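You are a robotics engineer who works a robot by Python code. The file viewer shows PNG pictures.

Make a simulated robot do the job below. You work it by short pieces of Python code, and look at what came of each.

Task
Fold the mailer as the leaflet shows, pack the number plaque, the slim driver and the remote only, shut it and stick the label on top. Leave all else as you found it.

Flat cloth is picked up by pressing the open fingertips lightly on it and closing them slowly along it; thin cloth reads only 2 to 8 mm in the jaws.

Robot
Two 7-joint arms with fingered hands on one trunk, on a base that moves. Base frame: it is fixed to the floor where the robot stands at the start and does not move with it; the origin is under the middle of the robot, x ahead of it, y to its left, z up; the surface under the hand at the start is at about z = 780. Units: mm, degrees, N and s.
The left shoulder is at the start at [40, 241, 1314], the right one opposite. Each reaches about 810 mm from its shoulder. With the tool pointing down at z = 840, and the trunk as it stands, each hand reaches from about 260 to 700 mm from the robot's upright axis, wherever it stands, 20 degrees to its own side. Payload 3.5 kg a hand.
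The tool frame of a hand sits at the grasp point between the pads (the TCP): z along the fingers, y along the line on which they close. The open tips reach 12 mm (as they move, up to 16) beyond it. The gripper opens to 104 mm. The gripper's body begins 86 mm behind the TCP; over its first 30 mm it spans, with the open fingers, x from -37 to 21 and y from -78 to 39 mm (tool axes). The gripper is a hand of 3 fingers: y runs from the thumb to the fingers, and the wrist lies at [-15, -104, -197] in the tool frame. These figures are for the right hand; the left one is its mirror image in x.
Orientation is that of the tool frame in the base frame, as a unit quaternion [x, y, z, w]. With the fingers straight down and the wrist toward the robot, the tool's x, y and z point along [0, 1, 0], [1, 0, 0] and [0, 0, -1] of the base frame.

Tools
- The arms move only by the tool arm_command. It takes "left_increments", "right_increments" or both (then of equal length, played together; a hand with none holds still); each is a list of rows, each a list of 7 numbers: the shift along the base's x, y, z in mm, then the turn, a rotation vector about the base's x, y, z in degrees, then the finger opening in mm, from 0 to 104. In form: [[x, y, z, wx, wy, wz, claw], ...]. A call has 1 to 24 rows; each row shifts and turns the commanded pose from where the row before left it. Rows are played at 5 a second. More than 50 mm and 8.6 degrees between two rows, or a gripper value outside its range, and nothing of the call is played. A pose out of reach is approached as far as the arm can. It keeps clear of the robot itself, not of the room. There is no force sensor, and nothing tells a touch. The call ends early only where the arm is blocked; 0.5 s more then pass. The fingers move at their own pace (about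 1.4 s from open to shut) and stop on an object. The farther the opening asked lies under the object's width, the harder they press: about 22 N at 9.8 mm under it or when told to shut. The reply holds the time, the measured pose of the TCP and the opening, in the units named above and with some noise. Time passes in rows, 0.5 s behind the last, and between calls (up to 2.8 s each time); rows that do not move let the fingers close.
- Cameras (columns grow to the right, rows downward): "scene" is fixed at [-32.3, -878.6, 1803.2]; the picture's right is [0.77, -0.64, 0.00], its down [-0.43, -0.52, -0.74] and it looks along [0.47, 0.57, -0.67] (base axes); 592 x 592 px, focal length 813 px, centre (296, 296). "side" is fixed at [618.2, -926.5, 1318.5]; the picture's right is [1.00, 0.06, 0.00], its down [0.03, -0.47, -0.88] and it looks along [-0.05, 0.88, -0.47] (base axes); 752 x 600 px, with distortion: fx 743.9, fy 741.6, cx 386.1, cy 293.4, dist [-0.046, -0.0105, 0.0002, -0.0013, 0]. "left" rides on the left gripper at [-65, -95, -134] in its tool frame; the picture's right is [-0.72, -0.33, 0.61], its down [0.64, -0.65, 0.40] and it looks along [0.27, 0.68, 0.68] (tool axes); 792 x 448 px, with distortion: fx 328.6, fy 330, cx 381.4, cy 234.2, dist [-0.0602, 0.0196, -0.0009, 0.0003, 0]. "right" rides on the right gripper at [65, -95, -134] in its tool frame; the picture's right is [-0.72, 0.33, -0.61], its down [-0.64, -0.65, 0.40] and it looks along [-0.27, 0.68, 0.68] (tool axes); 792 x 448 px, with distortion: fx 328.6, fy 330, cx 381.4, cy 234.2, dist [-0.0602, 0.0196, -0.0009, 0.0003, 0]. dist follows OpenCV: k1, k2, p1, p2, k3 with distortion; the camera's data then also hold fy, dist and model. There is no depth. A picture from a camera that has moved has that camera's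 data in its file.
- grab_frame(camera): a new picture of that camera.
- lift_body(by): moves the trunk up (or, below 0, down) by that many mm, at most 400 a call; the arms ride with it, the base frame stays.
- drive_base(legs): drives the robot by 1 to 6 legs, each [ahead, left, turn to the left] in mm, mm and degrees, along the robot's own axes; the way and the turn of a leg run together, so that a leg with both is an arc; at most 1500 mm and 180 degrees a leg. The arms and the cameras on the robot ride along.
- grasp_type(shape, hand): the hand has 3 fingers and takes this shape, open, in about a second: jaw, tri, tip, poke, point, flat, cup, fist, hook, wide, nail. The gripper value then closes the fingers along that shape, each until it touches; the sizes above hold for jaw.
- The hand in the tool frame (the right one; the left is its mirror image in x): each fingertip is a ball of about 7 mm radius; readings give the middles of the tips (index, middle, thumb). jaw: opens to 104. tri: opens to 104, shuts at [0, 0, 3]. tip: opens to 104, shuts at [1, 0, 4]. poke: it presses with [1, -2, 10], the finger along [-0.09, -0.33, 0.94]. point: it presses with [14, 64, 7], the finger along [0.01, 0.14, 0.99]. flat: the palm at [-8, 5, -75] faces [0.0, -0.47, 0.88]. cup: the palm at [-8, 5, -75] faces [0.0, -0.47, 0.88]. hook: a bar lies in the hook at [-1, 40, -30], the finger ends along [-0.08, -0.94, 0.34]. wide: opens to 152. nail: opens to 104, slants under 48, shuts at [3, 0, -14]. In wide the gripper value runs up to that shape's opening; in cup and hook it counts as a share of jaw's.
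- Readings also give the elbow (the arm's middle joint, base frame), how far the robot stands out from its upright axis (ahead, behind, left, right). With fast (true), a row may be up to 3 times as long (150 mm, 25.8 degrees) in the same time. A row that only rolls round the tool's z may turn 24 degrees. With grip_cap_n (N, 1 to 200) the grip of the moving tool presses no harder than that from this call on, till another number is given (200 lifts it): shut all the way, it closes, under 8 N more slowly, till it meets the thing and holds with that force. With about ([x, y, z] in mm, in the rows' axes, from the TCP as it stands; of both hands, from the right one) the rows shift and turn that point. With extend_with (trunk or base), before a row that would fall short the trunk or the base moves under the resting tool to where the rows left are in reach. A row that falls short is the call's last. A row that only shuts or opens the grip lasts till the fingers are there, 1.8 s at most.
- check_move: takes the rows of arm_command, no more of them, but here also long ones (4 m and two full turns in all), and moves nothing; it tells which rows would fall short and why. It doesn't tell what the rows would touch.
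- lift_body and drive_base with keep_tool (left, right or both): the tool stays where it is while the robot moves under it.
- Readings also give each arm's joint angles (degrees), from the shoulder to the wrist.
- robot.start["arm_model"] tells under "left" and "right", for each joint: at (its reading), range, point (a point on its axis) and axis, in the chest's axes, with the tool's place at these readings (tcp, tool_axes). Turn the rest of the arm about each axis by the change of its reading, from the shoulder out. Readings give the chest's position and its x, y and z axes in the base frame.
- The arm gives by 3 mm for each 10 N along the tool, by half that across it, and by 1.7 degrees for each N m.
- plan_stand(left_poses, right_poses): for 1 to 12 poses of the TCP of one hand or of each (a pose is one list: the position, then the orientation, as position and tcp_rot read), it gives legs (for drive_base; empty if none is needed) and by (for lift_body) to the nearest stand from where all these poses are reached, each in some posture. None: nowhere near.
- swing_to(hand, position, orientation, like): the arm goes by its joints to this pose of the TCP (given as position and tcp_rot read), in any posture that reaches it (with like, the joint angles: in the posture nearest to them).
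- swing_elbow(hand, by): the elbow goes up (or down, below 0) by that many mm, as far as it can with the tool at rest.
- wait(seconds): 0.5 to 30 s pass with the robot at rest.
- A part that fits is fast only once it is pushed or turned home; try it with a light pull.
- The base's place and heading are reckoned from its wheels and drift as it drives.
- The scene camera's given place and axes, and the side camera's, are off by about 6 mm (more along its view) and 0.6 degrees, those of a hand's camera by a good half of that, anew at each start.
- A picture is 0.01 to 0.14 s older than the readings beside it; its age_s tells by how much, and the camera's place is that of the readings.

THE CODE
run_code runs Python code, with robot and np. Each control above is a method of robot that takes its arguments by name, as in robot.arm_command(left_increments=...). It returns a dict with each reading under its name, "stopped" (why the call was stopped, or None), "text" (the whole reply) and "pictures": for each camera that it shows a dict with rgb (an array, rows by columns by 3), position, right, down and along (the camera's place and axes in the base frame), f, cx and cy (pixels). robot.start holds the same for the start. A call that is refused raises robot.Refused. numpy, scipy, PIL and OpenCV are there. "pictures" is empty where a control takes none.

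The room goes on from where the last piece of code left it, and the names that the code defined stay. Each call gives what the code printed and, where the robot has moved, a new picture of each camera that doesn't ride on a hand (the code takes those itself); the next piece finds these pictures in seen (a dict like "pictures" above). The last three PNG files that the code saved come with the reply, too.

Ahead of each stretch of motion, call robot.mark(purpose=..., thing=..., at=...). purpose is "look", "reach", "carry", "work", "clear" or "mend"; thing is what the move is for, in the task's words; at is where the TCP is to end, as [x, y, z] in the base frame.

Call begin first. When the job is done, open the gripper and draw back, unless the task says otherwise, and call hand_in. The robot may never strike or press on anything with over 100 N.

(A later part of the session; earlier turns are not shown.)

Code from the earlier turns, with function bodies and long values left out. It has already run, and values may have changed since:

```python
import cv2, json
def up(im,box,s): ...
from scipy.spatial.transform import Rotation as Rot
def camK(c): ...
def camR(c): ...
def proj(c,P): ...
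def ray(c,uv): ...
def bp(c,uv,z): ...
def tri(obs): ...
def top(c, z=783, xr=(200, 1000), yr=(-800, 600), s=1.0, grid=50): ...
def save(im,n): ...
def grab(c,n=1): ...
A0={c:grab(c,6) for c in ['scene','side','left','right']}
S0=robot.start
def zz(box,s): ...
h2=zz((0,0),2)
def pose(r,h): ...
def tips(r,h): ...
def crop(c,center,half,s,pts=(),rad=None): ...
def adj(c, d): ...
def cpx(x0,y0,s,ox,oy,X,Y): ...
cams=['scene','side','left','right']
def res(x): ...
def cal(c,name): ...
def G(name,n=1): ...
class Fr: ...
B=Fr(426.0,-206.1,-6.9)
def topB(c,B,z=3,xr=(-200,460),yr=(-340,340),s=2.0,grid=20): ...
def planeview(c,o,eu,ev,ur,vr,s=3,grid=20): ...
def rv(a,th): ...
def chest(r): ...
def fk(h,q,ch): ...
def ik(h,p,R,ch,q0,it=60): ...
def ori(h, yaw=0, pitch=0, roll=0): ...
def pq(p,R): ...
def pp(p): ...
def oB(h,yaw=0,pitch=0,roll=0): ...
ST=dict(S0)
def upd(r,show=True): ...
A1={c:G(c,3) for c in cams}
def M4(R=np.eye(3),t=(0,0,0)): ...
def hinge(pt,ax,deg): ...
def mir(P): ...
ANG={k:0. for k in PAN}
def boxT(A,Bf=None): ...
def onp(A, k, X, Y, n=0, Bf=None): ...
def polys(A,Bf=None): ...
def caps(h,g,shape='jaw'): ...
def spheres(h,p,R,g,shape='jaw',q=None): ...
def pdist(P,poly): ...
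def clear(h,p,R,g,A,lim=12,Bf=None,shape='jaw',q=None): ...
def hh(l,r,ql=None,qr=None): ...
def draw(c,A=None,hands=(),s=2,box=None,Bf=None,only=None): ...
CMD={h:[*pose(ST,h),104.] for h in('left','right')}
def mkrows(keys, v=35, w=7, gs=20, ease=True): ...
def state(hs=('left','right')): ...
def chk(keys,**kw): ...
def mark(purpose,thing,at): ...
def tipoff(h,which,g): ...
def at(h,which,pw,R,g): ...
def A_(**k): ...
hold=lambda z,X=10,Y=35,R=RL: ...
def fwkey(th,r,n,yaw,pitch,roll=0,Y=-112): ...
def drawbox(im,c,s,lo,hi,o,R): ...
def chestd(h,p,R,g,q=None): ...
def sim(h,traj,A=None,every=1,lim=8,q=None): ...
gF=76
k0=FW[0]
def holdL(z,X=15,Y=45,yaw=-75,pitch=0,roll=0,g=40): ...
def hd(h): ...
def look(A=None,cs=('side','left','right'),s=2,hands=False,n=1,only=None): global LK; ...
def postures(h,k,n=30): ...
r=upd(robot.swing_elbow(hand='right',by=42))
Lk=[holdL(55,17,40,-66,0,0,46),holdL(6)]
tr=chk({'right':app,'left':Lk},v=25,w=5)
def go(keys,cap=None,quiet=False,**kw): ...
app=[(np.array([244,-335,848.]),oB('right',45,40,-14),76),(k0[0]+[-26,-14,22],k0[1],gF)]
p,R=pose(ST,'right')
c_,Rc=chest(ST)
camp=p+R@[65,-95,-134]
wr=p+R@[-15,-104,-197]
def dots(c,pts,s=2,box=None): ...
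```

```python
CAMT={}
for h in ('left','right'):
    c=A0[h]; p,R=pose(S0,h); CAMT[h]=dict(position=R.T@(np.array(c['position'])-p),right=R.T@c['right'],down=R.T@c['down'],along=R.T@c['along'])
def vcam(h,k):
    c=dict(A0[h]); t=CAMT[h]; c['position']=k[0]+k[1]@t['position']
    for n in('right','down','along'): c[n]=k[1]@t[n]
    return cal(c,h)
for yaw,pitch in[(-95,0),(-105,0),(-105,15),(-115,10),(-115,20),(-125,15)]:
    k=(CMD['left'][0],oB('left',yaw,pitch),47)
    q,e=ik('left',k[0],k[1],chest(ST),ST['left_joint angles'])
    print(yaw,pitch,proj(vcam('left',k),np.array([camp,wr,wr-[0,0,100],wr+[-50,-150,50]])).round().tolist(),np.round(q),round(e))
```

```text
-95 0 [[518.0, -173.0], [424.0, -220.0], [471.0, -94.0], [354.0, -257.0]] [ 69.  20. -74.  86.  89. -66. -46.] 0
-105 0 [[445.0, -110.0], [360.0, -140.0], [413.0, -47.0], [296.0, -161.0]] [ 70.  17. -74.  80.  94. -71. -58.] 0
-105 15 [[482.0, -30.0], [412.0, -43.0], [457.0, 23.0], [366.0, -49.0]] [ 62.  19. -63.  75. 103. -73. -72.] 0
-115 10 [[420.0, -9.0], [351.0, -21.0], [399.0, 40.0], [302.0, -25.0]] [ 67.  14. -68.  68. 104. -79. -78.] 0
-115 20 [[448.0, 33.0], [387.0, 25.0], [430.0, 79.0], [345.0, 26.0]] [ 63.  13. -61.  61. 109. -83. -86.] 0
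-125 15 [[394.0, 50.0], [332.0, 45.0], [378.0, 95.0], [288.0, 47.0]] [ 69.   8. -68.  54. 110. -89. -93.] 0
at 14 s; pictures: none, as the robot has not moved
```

```python
CMD['left'][2]=47
kl=(CMD['left'][0]+[-10,0,0],oB('left',-120,20),47)
chk({'left':[kl]},w=8)
mark('look','what blocks the right wrist',kl[0])
go({'left':[kl]},w=8)
LK={c:G(c,3) for c in cams}
save(draw(LK['left'],s=2),'a.png'); save(dots(LK['left'],[camp,wr],4,(300,0,700,250)),'b.png')
```

```text
10 rows; every row is in reach
left fingertips at the last pose, as now bent (base frame): [[415.0, -196.0, 891.0], [428.0, -206.0, 891.0], [455.0, -152.0, 870.0]]
t 16.3 10 rows
left: box [8.2, 31.9, 102.8] err [0.1, 1.3, -1.2] rot [-0.2, 0.1, -0.0] g 47.4 q [66, 13, -66, 60, 113, -84, -90] tips [[-12.2, 9.6, 109.8], [2.5, 0.0, 109.4], [22.8, 57.4, 89.6]]
right: box [-127.7, -170.1, 87.0] err [0.0, 0.0, -0.1] rot [0.0, 0.0, 0.0] g 74.6 q [-26, 74, -42, 140, -78, -39, 97] tips [[-104.8, -137.1, 107.9], [-94.1, -149.8, 112.0], [-152.0, -197.8, 58.4]]
at 16 s; pictures: scene, side, a.png, b.png
```

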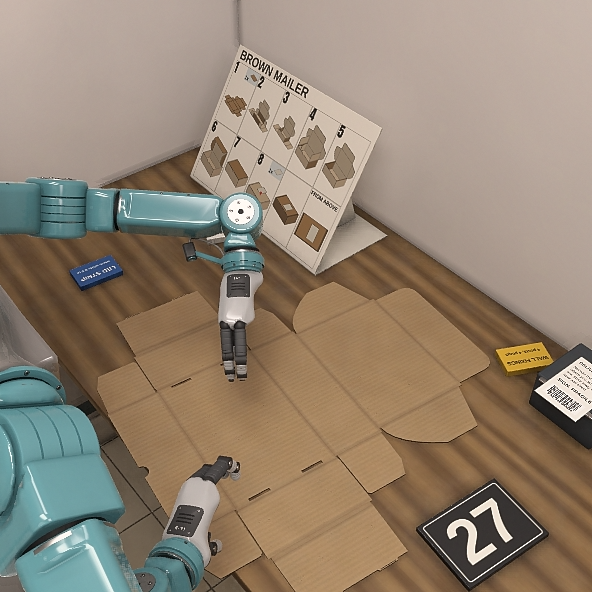

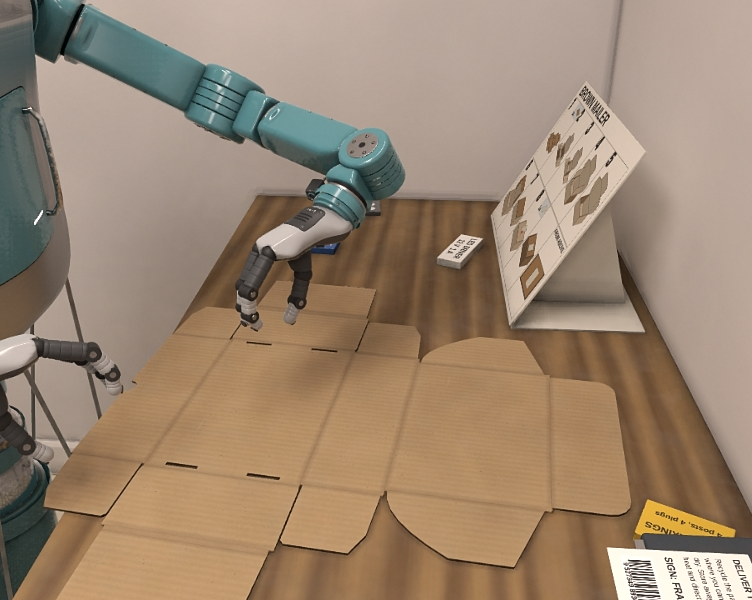

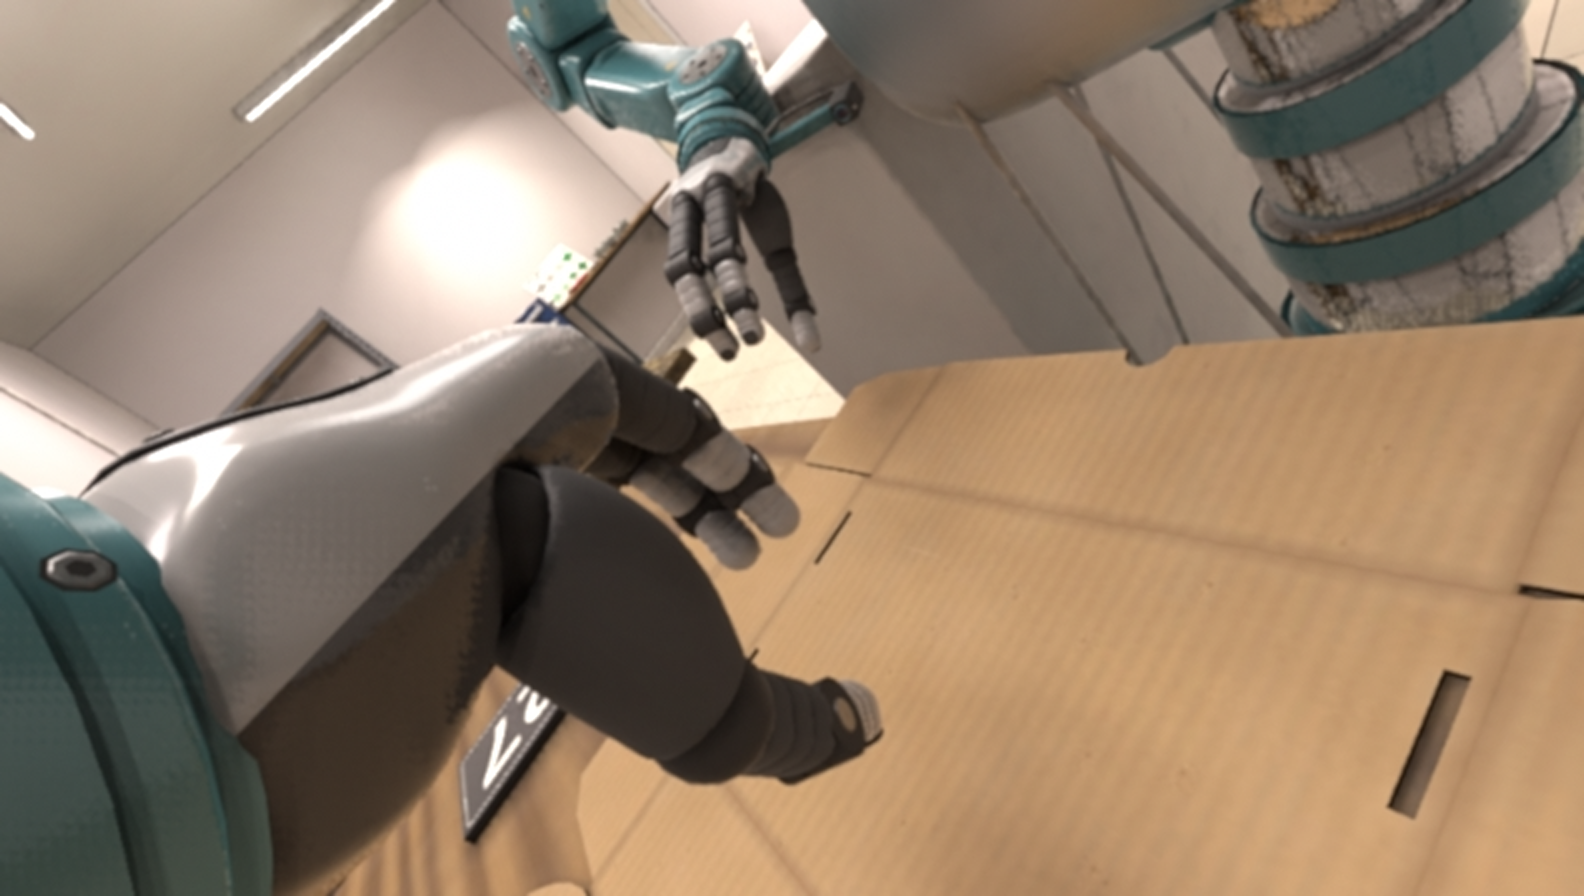

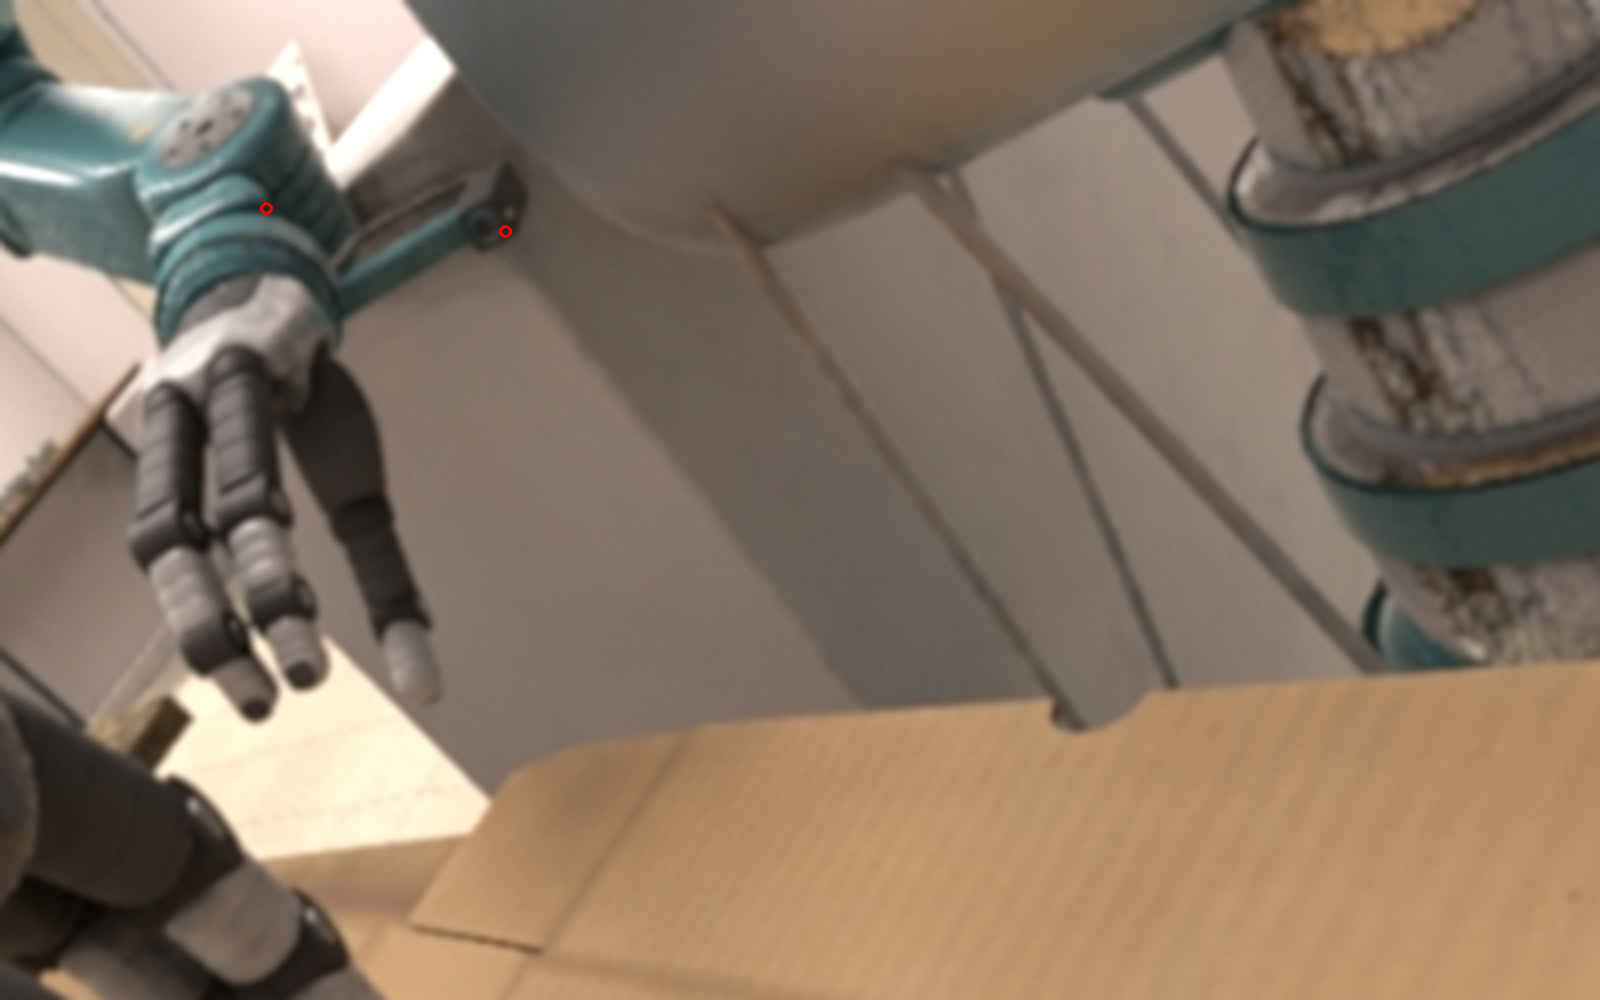

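```python
cL=LK['left']; Z=zz((300,0),4)
kprev=(np.array([447.9,-176.7,884.0]),Rot.from_quat([0.968,0.251,0.0,0.001]).as_matrix())
cP=vcam('left',kprev)
def az(c,uv): v=ray(c,uv); return np.degrees(np.arctan2(v[1],v[0])),np.degrees(np.arcsin(v[2]))
print(pp(cL['position']),pp(cP['position']))
for n,uv in dict(e1a=Z(110,420),e1b=Z(330,635),e1c=Z(490,800),e2a=Z(510,255),e2b=Z(870,705),e3a=Z(770,255),e3b=Z(1070,690),cap1=Z(330,150),cap2=Z(432,38),cap3=Z(345,190),cap4=Z(455,70),cap5=Z(360,230),cap6=Z(490,130)).items(): print(n,np.round(az(cL,uv),1))
for uv in[h2(1510,27),h2(1517,2)]: print('prev',np.round(az(cP,uv),1))
def isect(c1,a1,c2,a2):
    d1=np.array([np.cos(np.radians(a1)),np.sin(np.radians(a1))]);d2=np.array([np.cos(np.radians(a2)),np.sin(np.radians(a2))])
    t=np.linalg.solve(np.c_[d1,-d2],c2['position'][:2]-c1['position'][:2]); return c1['position'][:2]+t[0]*d1
print(isect(cL,az(cL,Z(490,800))[0],cP,az(cP,h2(1510,27))[0]))
# the same view, upright
def upright(c,a0,a1,e0,e1,s=14):
    A,E=np.meshgrid(np.radians(np.arange(a0,a1,-1/s)),np.radians(np.arange(e1,e0,-1/s)))
    P=c['position']+1000*np.stack([np.cos(A)*np.cos(E),np.sin(A)*np.cos(E),np.sin(E)],-1)
    uv=np.nan_to_num(proj(c,P),nan=-10).astype(np.float32)
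    im=np.ascontiguousarray(cv2.remap(c['rgb'],uv[...,0],uv[...,1],cv2.INTER_CUBIC))
    for a in range(a0,a1,-5): cv2.putText(im,str(a),(int((a0-a)*s)-14,12),0,.4,(255,255,0),1)
    for e in range(e1,e0,-5): cv2.putText(im,str(e),(0,int((e1-e)*s)+4),0,.4,(255,255,0),1)
    return im
save(upright(cL,-90,-170,-40,20,18),'a.png')
save(np.hstack([draw(c,s=5,box=(0,420,130,592)) for c in (A1['scene'],LK['scene'])]),'b.png')
```

```text
[470.8, -31.8, 980.7] [348.2, -124.6, 1019.5]
e1a [-119.7   -2.2]
e1b [-119.9  -14.6]
e1c [-119.8  -24.4]
e2a [-135.5   -8.9]
e2b [-135.7  -31.7]
e3a [-142.9  -15.5]
e3b [-143.1  -35.5]
cap1 [-132.8   -1.5]
cap2 [-138.    -1.5]
cap3 [-132.3   -2.9]
cap4 [-138.    -2.8]
cap5 [-131.8   -4.3]
cap6 [-137.7   -5.1]
prev [-114.4  -41.2]
prev [-114.4  -40.1]
[  81.35407116 -712.62075312]
at 16 s; pictures: a.png, b.png
```

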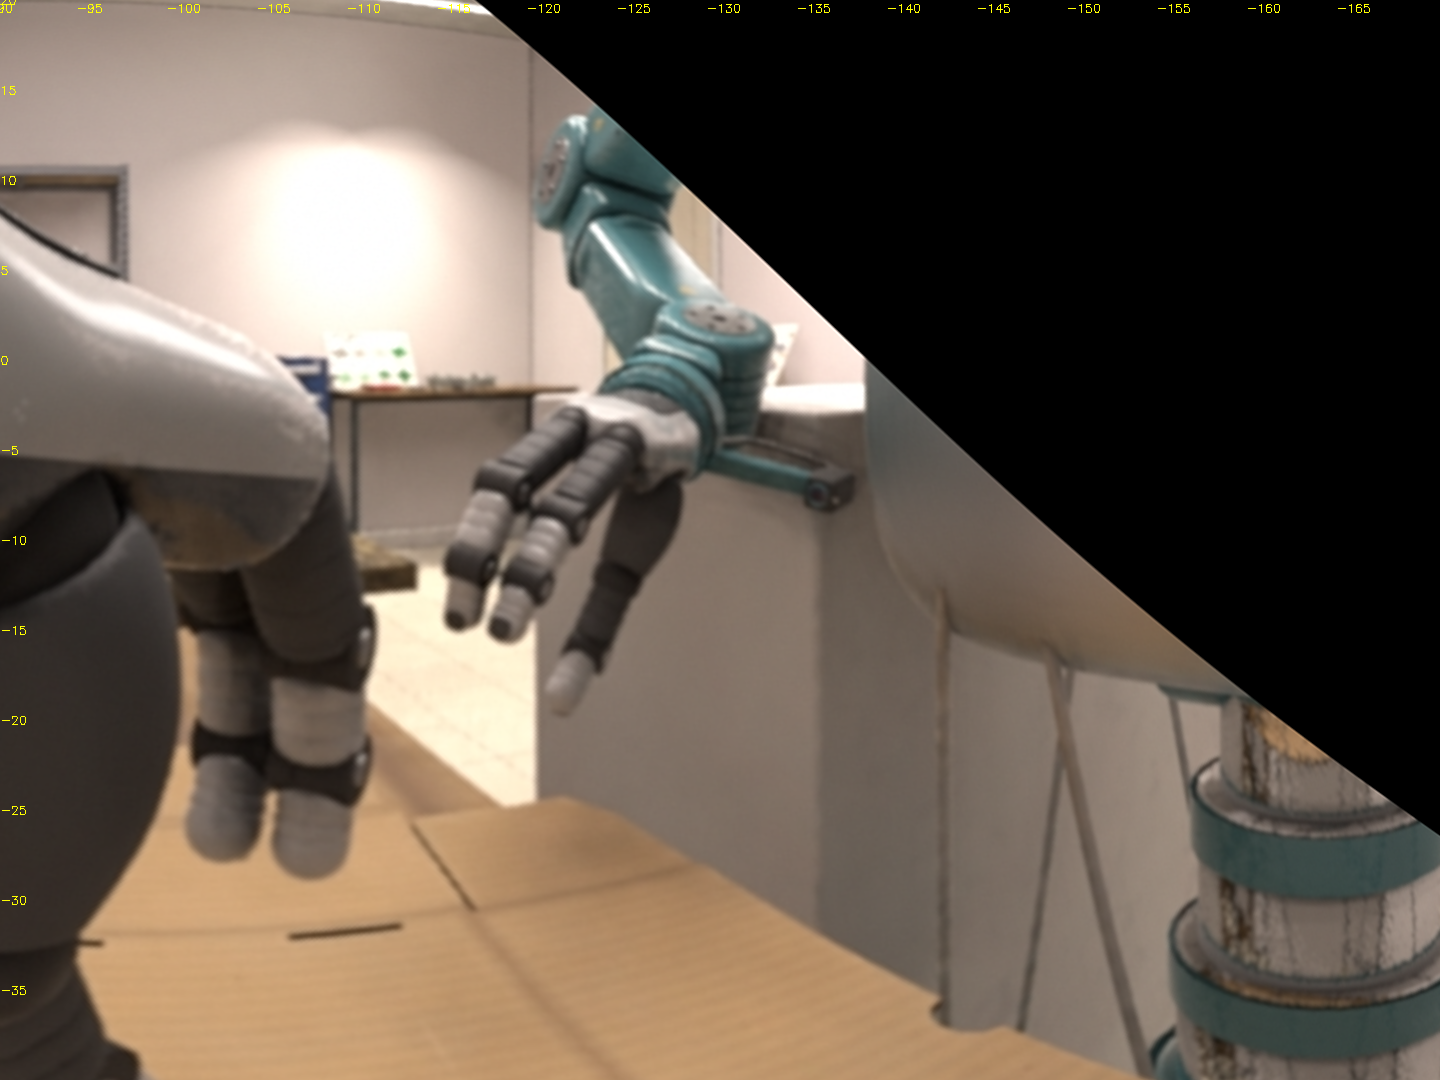

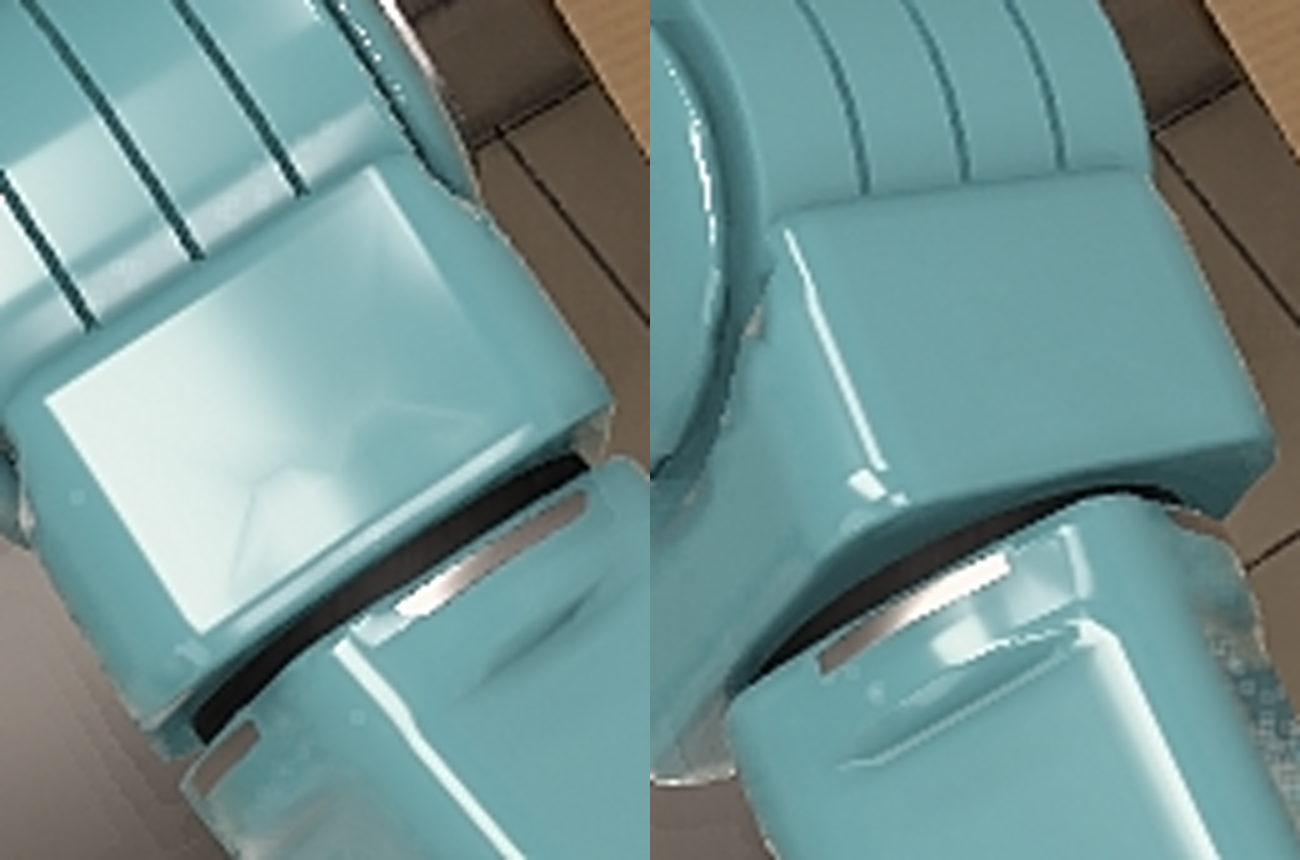

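```python
def boxd(P,lo,hi,r=0): 
    lo=np.array(lo)+r;hi=np.array(hi)-r
    return np.linalg.norm(np.maximum(np.maximum(lo-P,P-hi),0),axis=1)-r
def env(h,p,R,g,q=None,shape='jaw'):
    N,P,Rr=spheres(h,p,R,g,shape,q=q); c,Rc=chest(ST); o={}
    if q is not None:
        pts=fk(h,q,chest(ST))[2]; N=np.r_[N,['elbow']]; P=np.vstack([P,pts[3]]); Rr=np.r_[Rr,65]
    ds={'chest':boxd((P-c)@Rc,[-120,-172,-700],[145,172,60],40),'stub':boxd(P,[-900,-740,0],[80,-415,957]),
        'lwall':500-P[:,1],'bwall':950-P[:,0],'disp':boxd(P,[800,-590,700],[940,-462,858])}
    # leaflet: a slanted board
    a=np.array([745,780.]);b=np.array([893,1045.]);d=(b-a)/np.linalg.norm(b-a); w=P[:,[0,2]]-a; t=np.clip(w@d,0,np.linalg.norm(b-a))
    ds['leaf']=np.hypot(np.linalg.norm(w-t[:,None]*d,axis=1),np.maximum(np.maximum(-10-P[:,1],P[:,1]-420),0))
    for k,d in ds.items():
        d=d-Rr
        if d.min()<40: o[k]=(round(float(d.min())),str(N[d.argmin()]))
    return o
def sim(h,traj,A=None,every=1,lim=8,q=None,shape='jaw'):
    q=ST[h+'_joint angles'] if q is None else q
    for i,k in enumerate(traj):
        q,e=ik(h,k[0],k[1],chest(ST),q,it=20)
        if i%every==0 or i==len(traj)-1: print(i+1,pp(B.l(k[0])),np.round(q).astype(int).tolist(),round(e),env(h,*k,q=q,shape=shape),clear(h,*k,A if A is not None else ANG,lim=lim,q=q,shape=shape))
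    return q
print(env('right',*CMD['right'],q=ST['right_joint angles']))
gF=76
for yaw in (70,80,90,100):
  for pitch in (25,35,45):
    for roll in (-50,-40,-30):
        R=oB('right',yaw,pitch,roll); d=B.R.T@(R@np.array([0,-0.1,1])); beta=np.degrees(np.arctan2(d[0],-d[2]))
        n=(9+12.5*np.cos(np.radians(beta)))/np.sin(np.radians(beta))
        k=fwkey(0,76,n+2,yaw,pitch,roll,Y=-100); q,e=ik('right',k[0],k[1],chest(ST),[10,60,-87,111,-113,-43,93])
        print(yaw,pitch,roll,round(beta),round(n),np.round(q),round(e),env('right',*k,q=q),clear('right',*k,ANG,q=q,lim=4))
```

```text
{'chest': (27, 'cam'), 'stub': (-25, 'wrist')}
70 25 -50 53 21 [ -2.  47. -74. 119. -82. -36.  44.] 0 {'chest': (-48, 'flange'), 'stub': (-50, 'forearm')} {'fw:thumb': -1.2, 'fw:index': -8.1, 'fw:middle': 0.5, 'table:index': -2.1, 'table:middle': 3.5}
70 25 -40 43 26 [  0.  49. -73. 122. -71. -31.  45.] 0 {'chest': (-32, 'flange'), 'stub': (-50, 'forearm')} {'fw:thumb': -1.5, 'fw:index': -8.6, 'fw:middle': -1.8, 'table:index': -5.5, 'table:middle': 1.2}
70 25 -30 34 34 [  5.  52. -73. 123. -61. -27.  49.] 0 {'chest': (-26, 'cam'), 'stub': (-39, 'forearm')} {'fw:thumb': -1.8, 'fw:index': -8.4, 'fw:middle': -7.7, 'table:index': -7.3, 'table:middle': -4.7}
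70 35 -50 55 20 [   6.   52.  -82.  116. -102.  -35.   67.] 0 {'chest': (-25, 'flange'), 'stub': (-50, 'forearm')} {'fw:thumb': -1.1, 'fw:index': -1.9}
70 35 -40 46 25 [  7.  54. -80. 118. -99. -30.  76.] 0 {'chest': (-12, 'flange'), 'stub': (-43, 'forearm')} {'fw:thumb': -1.3, 'fw:index': 0.1}
70 35 -30 37 31 [ 10.  56. -80. 118. -97. -26.  87.] 0 {'chest': (-7, 'cam'), 'stub': (-29, 'forearm')} {'fw:thumb': -1.8, 'fw:index': -0.5}
70 45 -50 57 19 [  18.   54.  -96.  111. -118.  -41.   87.] 0 {'chest': (-1, 'flange'), 'stub': (-27, 'wrist')} {'fw:thumb': -1.0}
70 45 -40 49 23 [  21.   56.  -96.  112. -118.  -39.   99.] 0 {'chest': (9, 'cam'), 'stub': (-15, 'forearm')} {'fw:thumb': -1.2}
70 45 -30 41 28 [  25.   57.  -99.  112. -118.  -38.  111.] 0 {'chest': (10, 'cam'), 'stub': (-3, 'forearm')} {'fw:thumb': -1.7}
80 25 -50 52 21 [  2.  52. -75. 119. -88. -26.  51.] 0 {'chest': (-26, 'flange'), 'stub': (-50, 'forearm')} {'fw:thumb': -1.1, 'fw:index': -2.7, 'fw:middle': 0.1}
80 25 -40 42 27 [  3.  53. -73. 121. -75. -20.  50.] 0 {'chest': (-12, 'flange'), 'stub': (-42, 'forearm')} {'fw:thumb': -1.4, 'fw:index': -4.5, 'fw:middle': -2.6, 'table:middle': 1.3}
80 25 -30 33 36 [  9.  55. -75. 121. -63. -16.  51.] 0 {'chest': (0, 'cam'), 'stub': (-22, 'forearm')} {'fw:thumb': -1.5, 'fw:index': -6.7, 'fw:middle': -8.0, 'table:middle': -6.6}
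80 35 -50 53 21 [  16.   56.  -91.  115. -112.  -31.   80.] 0 {'chest': (-2, 'flange'), 'stub': (-25, 'forearm')} {'fw:thumb': -1.1}
80 35 -40 44 26 [  19.   57.  -91.  117. -110.  -27.   91.] 0 {'chest': (10, 'flange'), 'stub': (-12, 'forearm')} {'fw:thumb': -1.3}
80 35 -30 34 34 [  25.   58.  -94.  116. -110.  -24.  104.] 0 {'chest': (19, 'cam'), 'stub': (7, 'forearm')} {'fw:thumb': -1.4, 'fw:index': -2.0}
80 45 -50 54 20 [  31.   56. -107.  109. -127.  -40.   99.] 0 {'chest': (4, 'palm'), 'stub': (-2, 'wrist')} {'fw:thumb': -0.9}
80 45 -40 45 25 [  35.   57. -109.  110. -127.  -39.  111.] 0 {'chest': (14, 'palm'), 'stub': (11, 'wrist')} {'fw:thumb': -1.1}
80 45 -30 36 32 [  40.   56. -112.  109. -126.  -39.  123.] 0 {'chest': (27, 'palm'), 'stub': (26, 'wrist')} {'fw:thumb': -1.5, 'efr:thumb': 2.8}
90 25 -50 50 22 [  10.   56.  -82.  119. -101.  -20.   66.] 0 {'chest': (-4, 'flange'), 'stub': (-30, 'forearm')} {'fw:thumb': -0.9, 'fw:middle': 2.6}
90 25 -40 40 29 [  9.  57. -75. 120. -91. -11.  68.] 0 {'chest': (8, 'flange'), 'stub': (-22, 'forearm')} {'fw:thumb': -0.8, 'fw:middle': -3.8}
90 25 -30 30 40 [ 12.  57. -74. 119. -75.  -4.  63.] 0 {'chest': (24, 'flange'), 'stub': (-7, 'forearm')} {'fw:thumb': -1.9, 'fw:middle': -7.9}
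90 35 -50 50 22 [  31.   58. -105.  113. -123.  -31.   94.] 0 {'chest': (5, 'palm'), 'stub': (6, 'wrist')} {'fw:thumb': -0.8}
90 35 -40 40 29 [  37.   58. -108.  114. -122.  -28.  106.] 0 {'chest': (16, 'palm'), 'stub': (24, 'wrist')} {'fw:thumb': -1.1}
90 35 -30 30 40 [  44.   57. -114.  113. -122.  -27.  119.] 0 {'chest': (31, 'palm'), 'stub': (38, 'cam')} {'fw:thumb': -3.6, 'fw:middle': -0.5, 'efr:thumb': 1.6}
90 45 -50 50 22 [  44.   55. -119.  107. -136.  -42.  110.] 0 {'chest': (3, 'palm'), 'stub': (26, 'wrist')} {'fw:thumb': -0.9}
90 45 -40 40 29 [  48.   55. -122.  107. -135.  -42.  122.] 0 {'chest': (14, 'palm')} {'fw:thumb': -0.8, 'efr:thumb': 3.3}
90 45 -30 30 40 [  53.   53. -126.  104. -134.  -43.  134.] 0 {'chest': (29, 'palm')} {'fw:thumb': -4.9, 'efr:thumb': -2.1}
100 25 -50 47 24 [  29.   59. -100.  117. -116.  -21.   85.] 0 {'chest': (5, 'palm'), 'stub': (10, 'forearm')} {'fw:thumb': -0.9}
100 25 -40 37 32 [  35.   59. -102.  118. -112.  -15.   94.] 0 {'chest': (16, 'palm'), 'stub': (29, 'forearm')} {'fw:thumb': -0.8}
100 25 -30 26 45 [  45.   56. -111.  116. -112.  -13.  108.] 0 {'chest': (31, 'palm')} {'fw:thumb': -4.3, 'efr:thumb': 3.5}
100 35 -50 46 25 [  47.   56. -120.  111. -133.  -33.  107.] 0 {'chest': (4, 'palm'), 'stub': (34, 'wrist')} {'fw:thumb': -0.5}
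100 35 -40 35 34 [  53.   55. -124.  111. -132.  -31.  119.] 0 {'chest': (15, 'palm')} {'fw:thumb': -1.2, 'efr:thumb': 2.1}
100 35 -30 25 49 [  59.   51. -130.  108. -131.  -32.  132.] 0 {'chest': (31, 'palm')} {'fw:thumb': -4.1, 'efr:thumb': -1.3}
100 45 -50 44 26 [  56.   52. -130.  103. -143.  -46.  120.] 0 {'chest': (6, 'palm')} {'fw:thumb': -0.3, 'efr:thumb': 2.3}
100 45 -40 33 36 [  59.   50. -133.  102. -142.  -46.  131.] 0 {'chest': (17, 'palm')} {'fw:thumb': -3.3, 'efr:thumb': -1.1}
100 45 -30 22 55 [  61.   46. -136.   97. -140.  -49.  142.] 0 {'chest': (33, 'palm')} {'fw:thumb': 1.8, 'efr:thumb': 0.1, 'efr:palm': -9.5, 'efr:flange': -5.7, 'table:wrist': -2.4}
at 16 s; pictures: none, as the robot has not moved
```

```python
gF=76
fwp=[(0,76,31,90,42,-40),(15,75,24,90,42,-39),(35,73,14,90,40,-37),(60,70,10,88,36,-33),(90,68,10,85,33,-28),(115,68,10,82,30,-22)]
FW=[fwkey(*a,Y=-100) for a in fwp]
q=[48,55,-122,107,-135,-42,122]
for a,k in zip(fwp,FW):
    q,e=ik('right',k[0],k[1],chest(ST),q); print(a[0],np.round(q),env('right',*k,q=q),clear('right',*k,A_(fw=a[0])),hh(holdL(3),k))
k0=FW[0]; CMD['right'][2]=76
app=[(CMD['right'][0]+[8,8,2],oB('right',62,38,-18),gF),(k0[0]+[0,-25,55],oB('right',88,42,-32),gF),(k0[0]+[-14,-4,16],k0[1],gF),k0]
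Lk=[holdL(80,10,35,-105,13,0,45),holdL(40,13,42,-85,4,0,42),holdL(14),holdL(5)]
tr=chk({'right':app,'left':Lk},v=25,w=6)
sim('right',tr['right']);
```

```text
0 [  46.   56. -119.  109. -132.  -38.  118.] {'chest': (15, 'palm'), 'stub': (35, 'wrist')} {'fw:thumb': -0.9, 'efr:thumb': 4.5, 'table:thumb': 5.3} (198.5, 'index', 'middle')
15 [  47.   60. -118.  116. -131.  -34.  118.] {'chest': (10, 'palm'), 'stub': (34, 'wrist')} {'fw:thumb': 0.0, 'efr:thumb': 7.2, 'table:thumb': 7.9} (192.1, 'cam', 'middle')
35 [  50.   65. -115.  124. -128.  -26.  118.] {'chest': (19, 'palm')} {'fw:thumb': -2.9, 'efr:thumb': 8.2} (169.8, 'cam', 'middle')
60 [  47.   68. -103.  131. -113.  -15.  113.] {} {'fw:thumb': -0.3, 'efr:thumb': 11.5} (143.0, 'cam', 'middle')
90 [ 33.  68. -79. 132. -73.  -2.  83.] {} {'fw:thumb': 0.4} (101.8, 'palm', 'middle')
115 [ 54.  65. -95. 129. -40.  -6.  65.] {} {'fw:thumb': 0.5} (63.9, 'palm', 'middle')
13 rows; every row is in reach
left fingertips at the last pose, as now bent (base frame): [[445.0, -193.0, 792.0], [461.0, -191.0, 792.0], [441.0, -130.0, 793.0]]
right fingertips at the last pose, as now bent (base frame): [[218.0, -212.0, 792.0], [231.0, -214.0, 803.0], [253.0, -286.0, 749.0]]
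1 [-124.7, -169.5, 87.9] [-22, 77, -46, 139, -81, -38, 101] 0 {'chest': (36, 'cam'), 'stub': (-18, 'wrist')} {}
2 [-121.7, -167.8, 88.7] [-17, 79, -48, 138, -87, -34, 107] 0 {'stub': (-5, 'wrist')} {}
3 [-120.6, -165.5, 89.0] [-13, 81, -50, 136, -95, -30, 114] 0 {'stub': (6, 'wrist')} {}
4 [-120.5, -162.6, 89.1] [-8, 82, -53, 134, -105, -28, 123] 0 {'stub': (17, 'wrist')} {}
5 [-122.2, -158.2, 88.5] [-2, 82, -58, 132, -117, -26, 133] 0 {'stub': (26, 'forearm')} {}
6 [-130.2, -148.1, 84.9] [9, 81, -68, 129, -130, -26, 141] 0 {'stub': (29, 'forearm')} {}
7 [-142.7, -133.9, 78.4] [22, 79, -82, 127, -138, -27, 145] 0 {'stub': (30, 'forearm')} {}
8 [-157.3, -118.1, 69.6] [35, 76, -97, 125, -141, -29, 143] 0 {'chest': (38, 'palm'), 'stub': (32, 'forearm')} {}
9 [-171.3, -102.8, 59.3] [44, 72, -109, 123, -141, -30, 138] 0 {'chest': (24, 'palm'), 'stub': (35, 'cam')} {}
10 [-182.3, -90.4, 47.5] [48, 67, -115, 121, -138, -31, 131] 0 {'chest': (13, 'palm'), 'stub': (33, 'cam')} {}
11 [-193.0, -79.4, 26.8] [45, 63, -116, 117, -135, -33, 121] 0 {'chest': (1, 'palm'), 'stub': (26, 'wrist')} {'fw:thumb': -9.7, 'efr:thumb': 5.8}
12 [-194.9, -71.7, 5.9] [44, 58, -117, 112, -133, -36, 117] 0 {'chest': (1, 'palm'), 'stub': (23, 'wrist')} {'fw:thumb': 0.6}
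13 [-183.3, -67.9, -4.7] [45, 56, -118, 109, -133, -37, 119] 0 {'chest': (15, 'palm'), 'stub': (35, 'wrist')} {'fw:thumb': -0.9, 'efr:thumb': 4.5, 'table:thumb': 5.3}
at 16 s; pictures: scene, side
```

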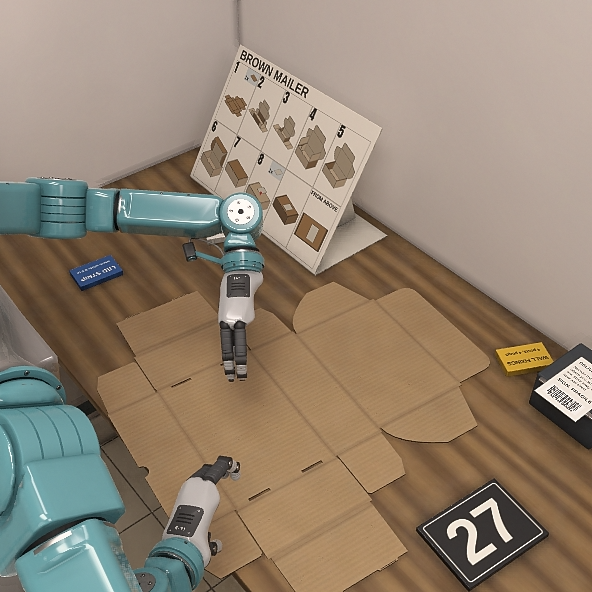

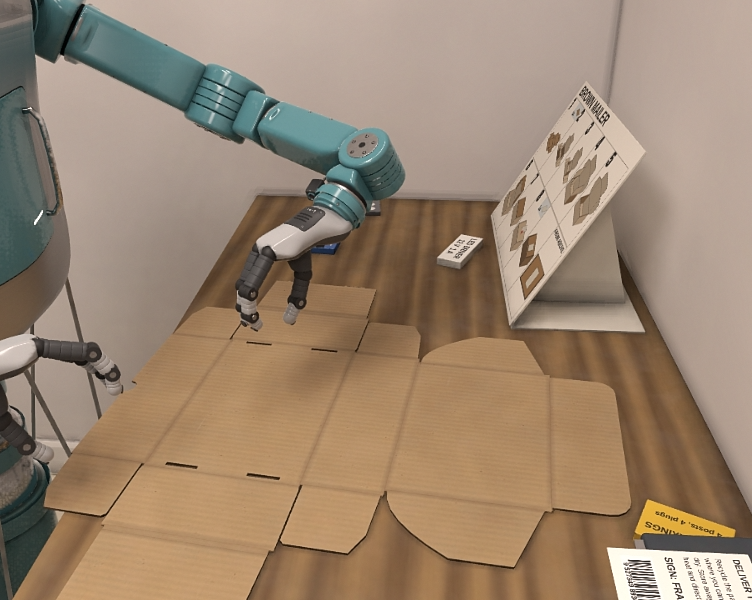

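```python
fwp=[(0,76,33,90,43,-38),(15,75,26,90,43,-37),(35,73,17,90,44,-35),(60,70,10.5,90,45,-32),(90,68,10,90,45,-30),(115,68,10,90,45,-28)]
FW=[fwkey(*a,Y=-106) for a in fwp]
q=[48,55,-122,107,-135,-42,122]
for a,k in zip(fwp,FW):
    q,e=ik('right',k[0],k[1],chest(ST),q); print(a[0],np.round(q),env('right',*k,q=q),clear('right',*k,A_(fw=a[0])),hh(holdL(3),k))
k0=FW[0]
def th(X,Y,Z,o,g=None,h='right'): return at(h,'thumb',B.w([X,Y,Z]),oB(h,*o),gF if g is None else g)
app=[(CMD['right'][0]+[8,8,2],oB('right',62,38,-15),gF),th(-180,-135,32,(88,42,-22)),th(-189,-112,2,(90,43,-28)),th(-181,-107,-21,(90,43,-34)),k0]
Lk=[holdL(85,10,35,-105,13,0,45),holdL(40,13,42,-85,4,0,42),holdL(20),holdL(10),holdL(5)]
tr=chk({'right':app,'left':Lk},v=[25,25,18,14,12],w=6)
sim('right',tr['right']);
```

```text
0 [  48.   56. -121.  108. -134.  -40.  123.] {'chest': (17, 'palm'), 'stub': (39, 'wrist')} {'fw:thumb': -0.7, 'efr:thumb': 1.9, 'table:thumb': 6.0} (199.0, 'index', 'middle')
15 [  50.   60. -121.  115. -134.  -36.  123.] {'chest': (11, 'palm'), 'stub': (38, 'wrist')} {'fw:thumb': 0.9, 'efr:thumb': 4.2, 'table:thumb': 9.1} (196.7, 'cam', 'middle')
35 [  57.   64. -123.  121. -135.  -33.  129.] {'chest': (19, 'palm')} {'fw:thumb': -0.8, 'efr:thumb': 3.7} (178.4, 'cam', 'middle')
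60 [  68.   65. -128.  123. -136.  -33.  139.] {} {'fw:thumb': -0.5, 'efr:thumb': 3.6} (156.5, 'palm', 'middle')
90 [  79.   63. -133.  121. -136.  -34.  148.] {} {'fw:thumb': 0.4, 'efr:thumb': 9.8} (125.5, 'palm', 'middle')
115 [  84.   59. -136.  116. -134.  -38.  154.] {} {'fw:thumb': 0.5} (98.0, 'palm', 'middle')
16 rows; every row is in reach
left fingertips at the last pose, as now bent (base frame): [[445.0, -193.0, 792.0], [461.0, -191.0, 792.0], [441.0, -130.0, 793.0]]
right fingertips at the last pose, as now bent (base frame): [[218.0, -220.0, 792.0], [231.0, -221.0, 803.0], [253.0, -292.0, 747.0]]
1 [-124.7, -169.5, 87.9] [-22, 77, -45, 139, -81, -38, 101] 0 {'chest': (36, 'cam'), 'stub': (-17, 'wrist')} {}
2 [-121.7, -167.8, 88.7] [-17, 80, -48, 138, -87, -34, 108] 0 {'stub': (-5, 'wrist')} {}
3 [-120.5, -165.5, 89.0] [-13, 81, -50, 136, -96, -30, 117] 0 {'stub': (8, 'wrist')} {}
4 [-120.6, -162.6, 89.1] [-8, 82, -53, 133, -107, -27, 128] 0 {'stub': (20, 'wrist')} {}
5 [-123.0, -158.2, 88.6] [0, 83, -59, 131, -120, -26, 140] 0 {'stub': (29, 'cam')} {}
6 [-134.7, -148.6, 85.5] [12, 82, -71, 129, -133, -26, 149] 0 {'stub': (30, 'cam')} {}
7 [-152.4, -135.4, 80.2] [26, 80, -87, 128, -142, -27, 154] 0 {'stub': (28, 'cam')} {}
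8 [-171.3, -121.0, 73.4] [41, 77, -103, 126, -145, -29, 153] 0 {'chest': (34, 'palm'), 'stub': (25, 'cam')} {}
9 [-186.5, -107.6, 65.6] [51, 73, -116, 125, -143, -30, 149] 0 {'chest': (19, 'palm'), 'stub': (22, 'cam')} {}
10 [-195.2, -96.6, 56.5] [56, 69, -123, 123, -140, -31, 143] 0 {'chest': (10, 'palm'), 'stub': (22, 'cam')} {}
11 [-201.9, -86.0, 42.8] [54, 65, -123, 121, -136, -33, 136] 0 {'chest': (2, 'palm'), 'stub': (19, 'cam')} {'fw:thumb': 7.7}
12 [-204.5, -79.9, 28.9] [51, 62, -123, 118, -135, -34, 131] 0 {'chest': (-1, 'palm'), 'stub': (18, 'cam')} {'fw:thumb': 3.7}
13 [-202.5, -76.7, 15.1] [49, 60, -122, 114, -134, -36, 127] 0 {'chest': (0, 'palm'), 'stub': (21, 'cam')} {'fw:thumb': 6.1}
14 [-198.3, -75.4, 4.5] [47, 58, -121, 111, -134, -38, 124] 0 {'chest': (3, 'palm'), 'stub': (26, 'cam')} {'fw:thumb': 5.8}
15 [-189.8, -74.6, -2.7] [47, 57, -121, 109, -134, -39, 123] 0 {'chest': (10, 'palm'), 'stub': (34, 'wrist')} {'fw:thumb': 3.0, 'efr:thumb': 6.3}
16 [-182.8, -74.5, -5.6] [48, 56, -121, 108, -134, -40, 123] 0 {'chest': (17, 'palm'), 'stub': (39, 'wrist')} {'fw:thumb': -0.7, 'efr:thumb': 1.9, 'table:thumb': 6.0}
at 16 s; pictures: scene, side
```

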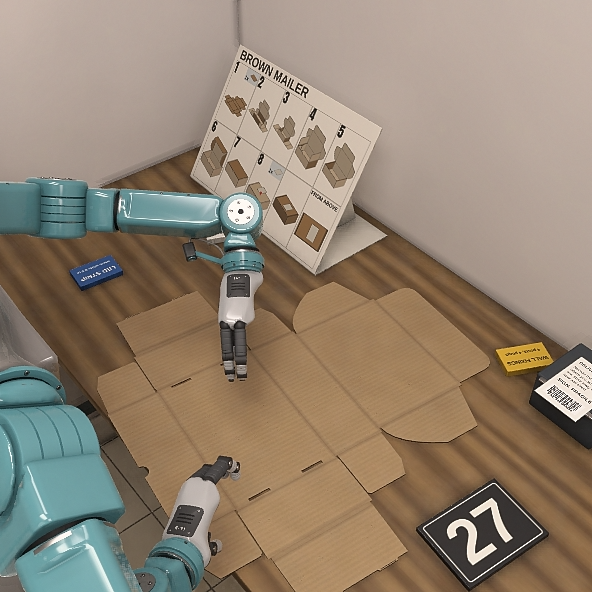

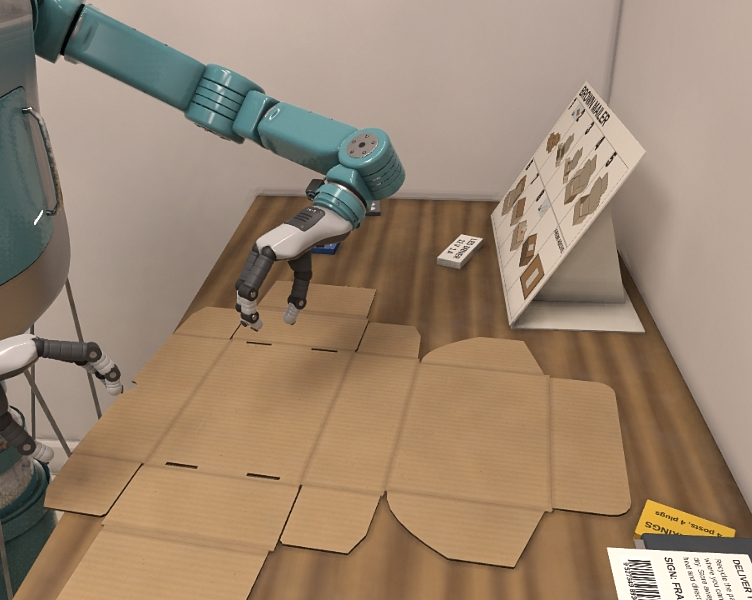

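```python
mark('reach','mailer front wall',k0[0])
go({'right':app,'left':Lk},v=[25,25,16,13,11],w=6)
look(ANG,cs=('right',))
save(draw(LK['side'],None,[],5,(0,250,360,560)),'b.png')
```

```text
t 19.8 16 rows
left: box [13.5, 46.0, 17.4] err [-1.4, 1.1, 1.4] rot [-0.3, -0.4, 0.2] g 40.4 q [61, 25, -81, 88, 74, -47, -26] tips [[14.6, 18.1, 13.9], [31.1, 22.2, 13.5], [5.7, 72.8, 14.7]]
right: box [-182.5, -74.4, -4.1] err [0.3, 0.1, 1.5] rot [-0.0, 0.1, 0.1] g 74.5 q [30, 59, -98, 108, -154, -33, 138] tips [[-204.3, -39.0, 13.7], [-191.4, -39.1, 24.9], [-161.8, -106.6, -30.8]]
at 20 s; pictures: scene, side, a.png, b.png
```

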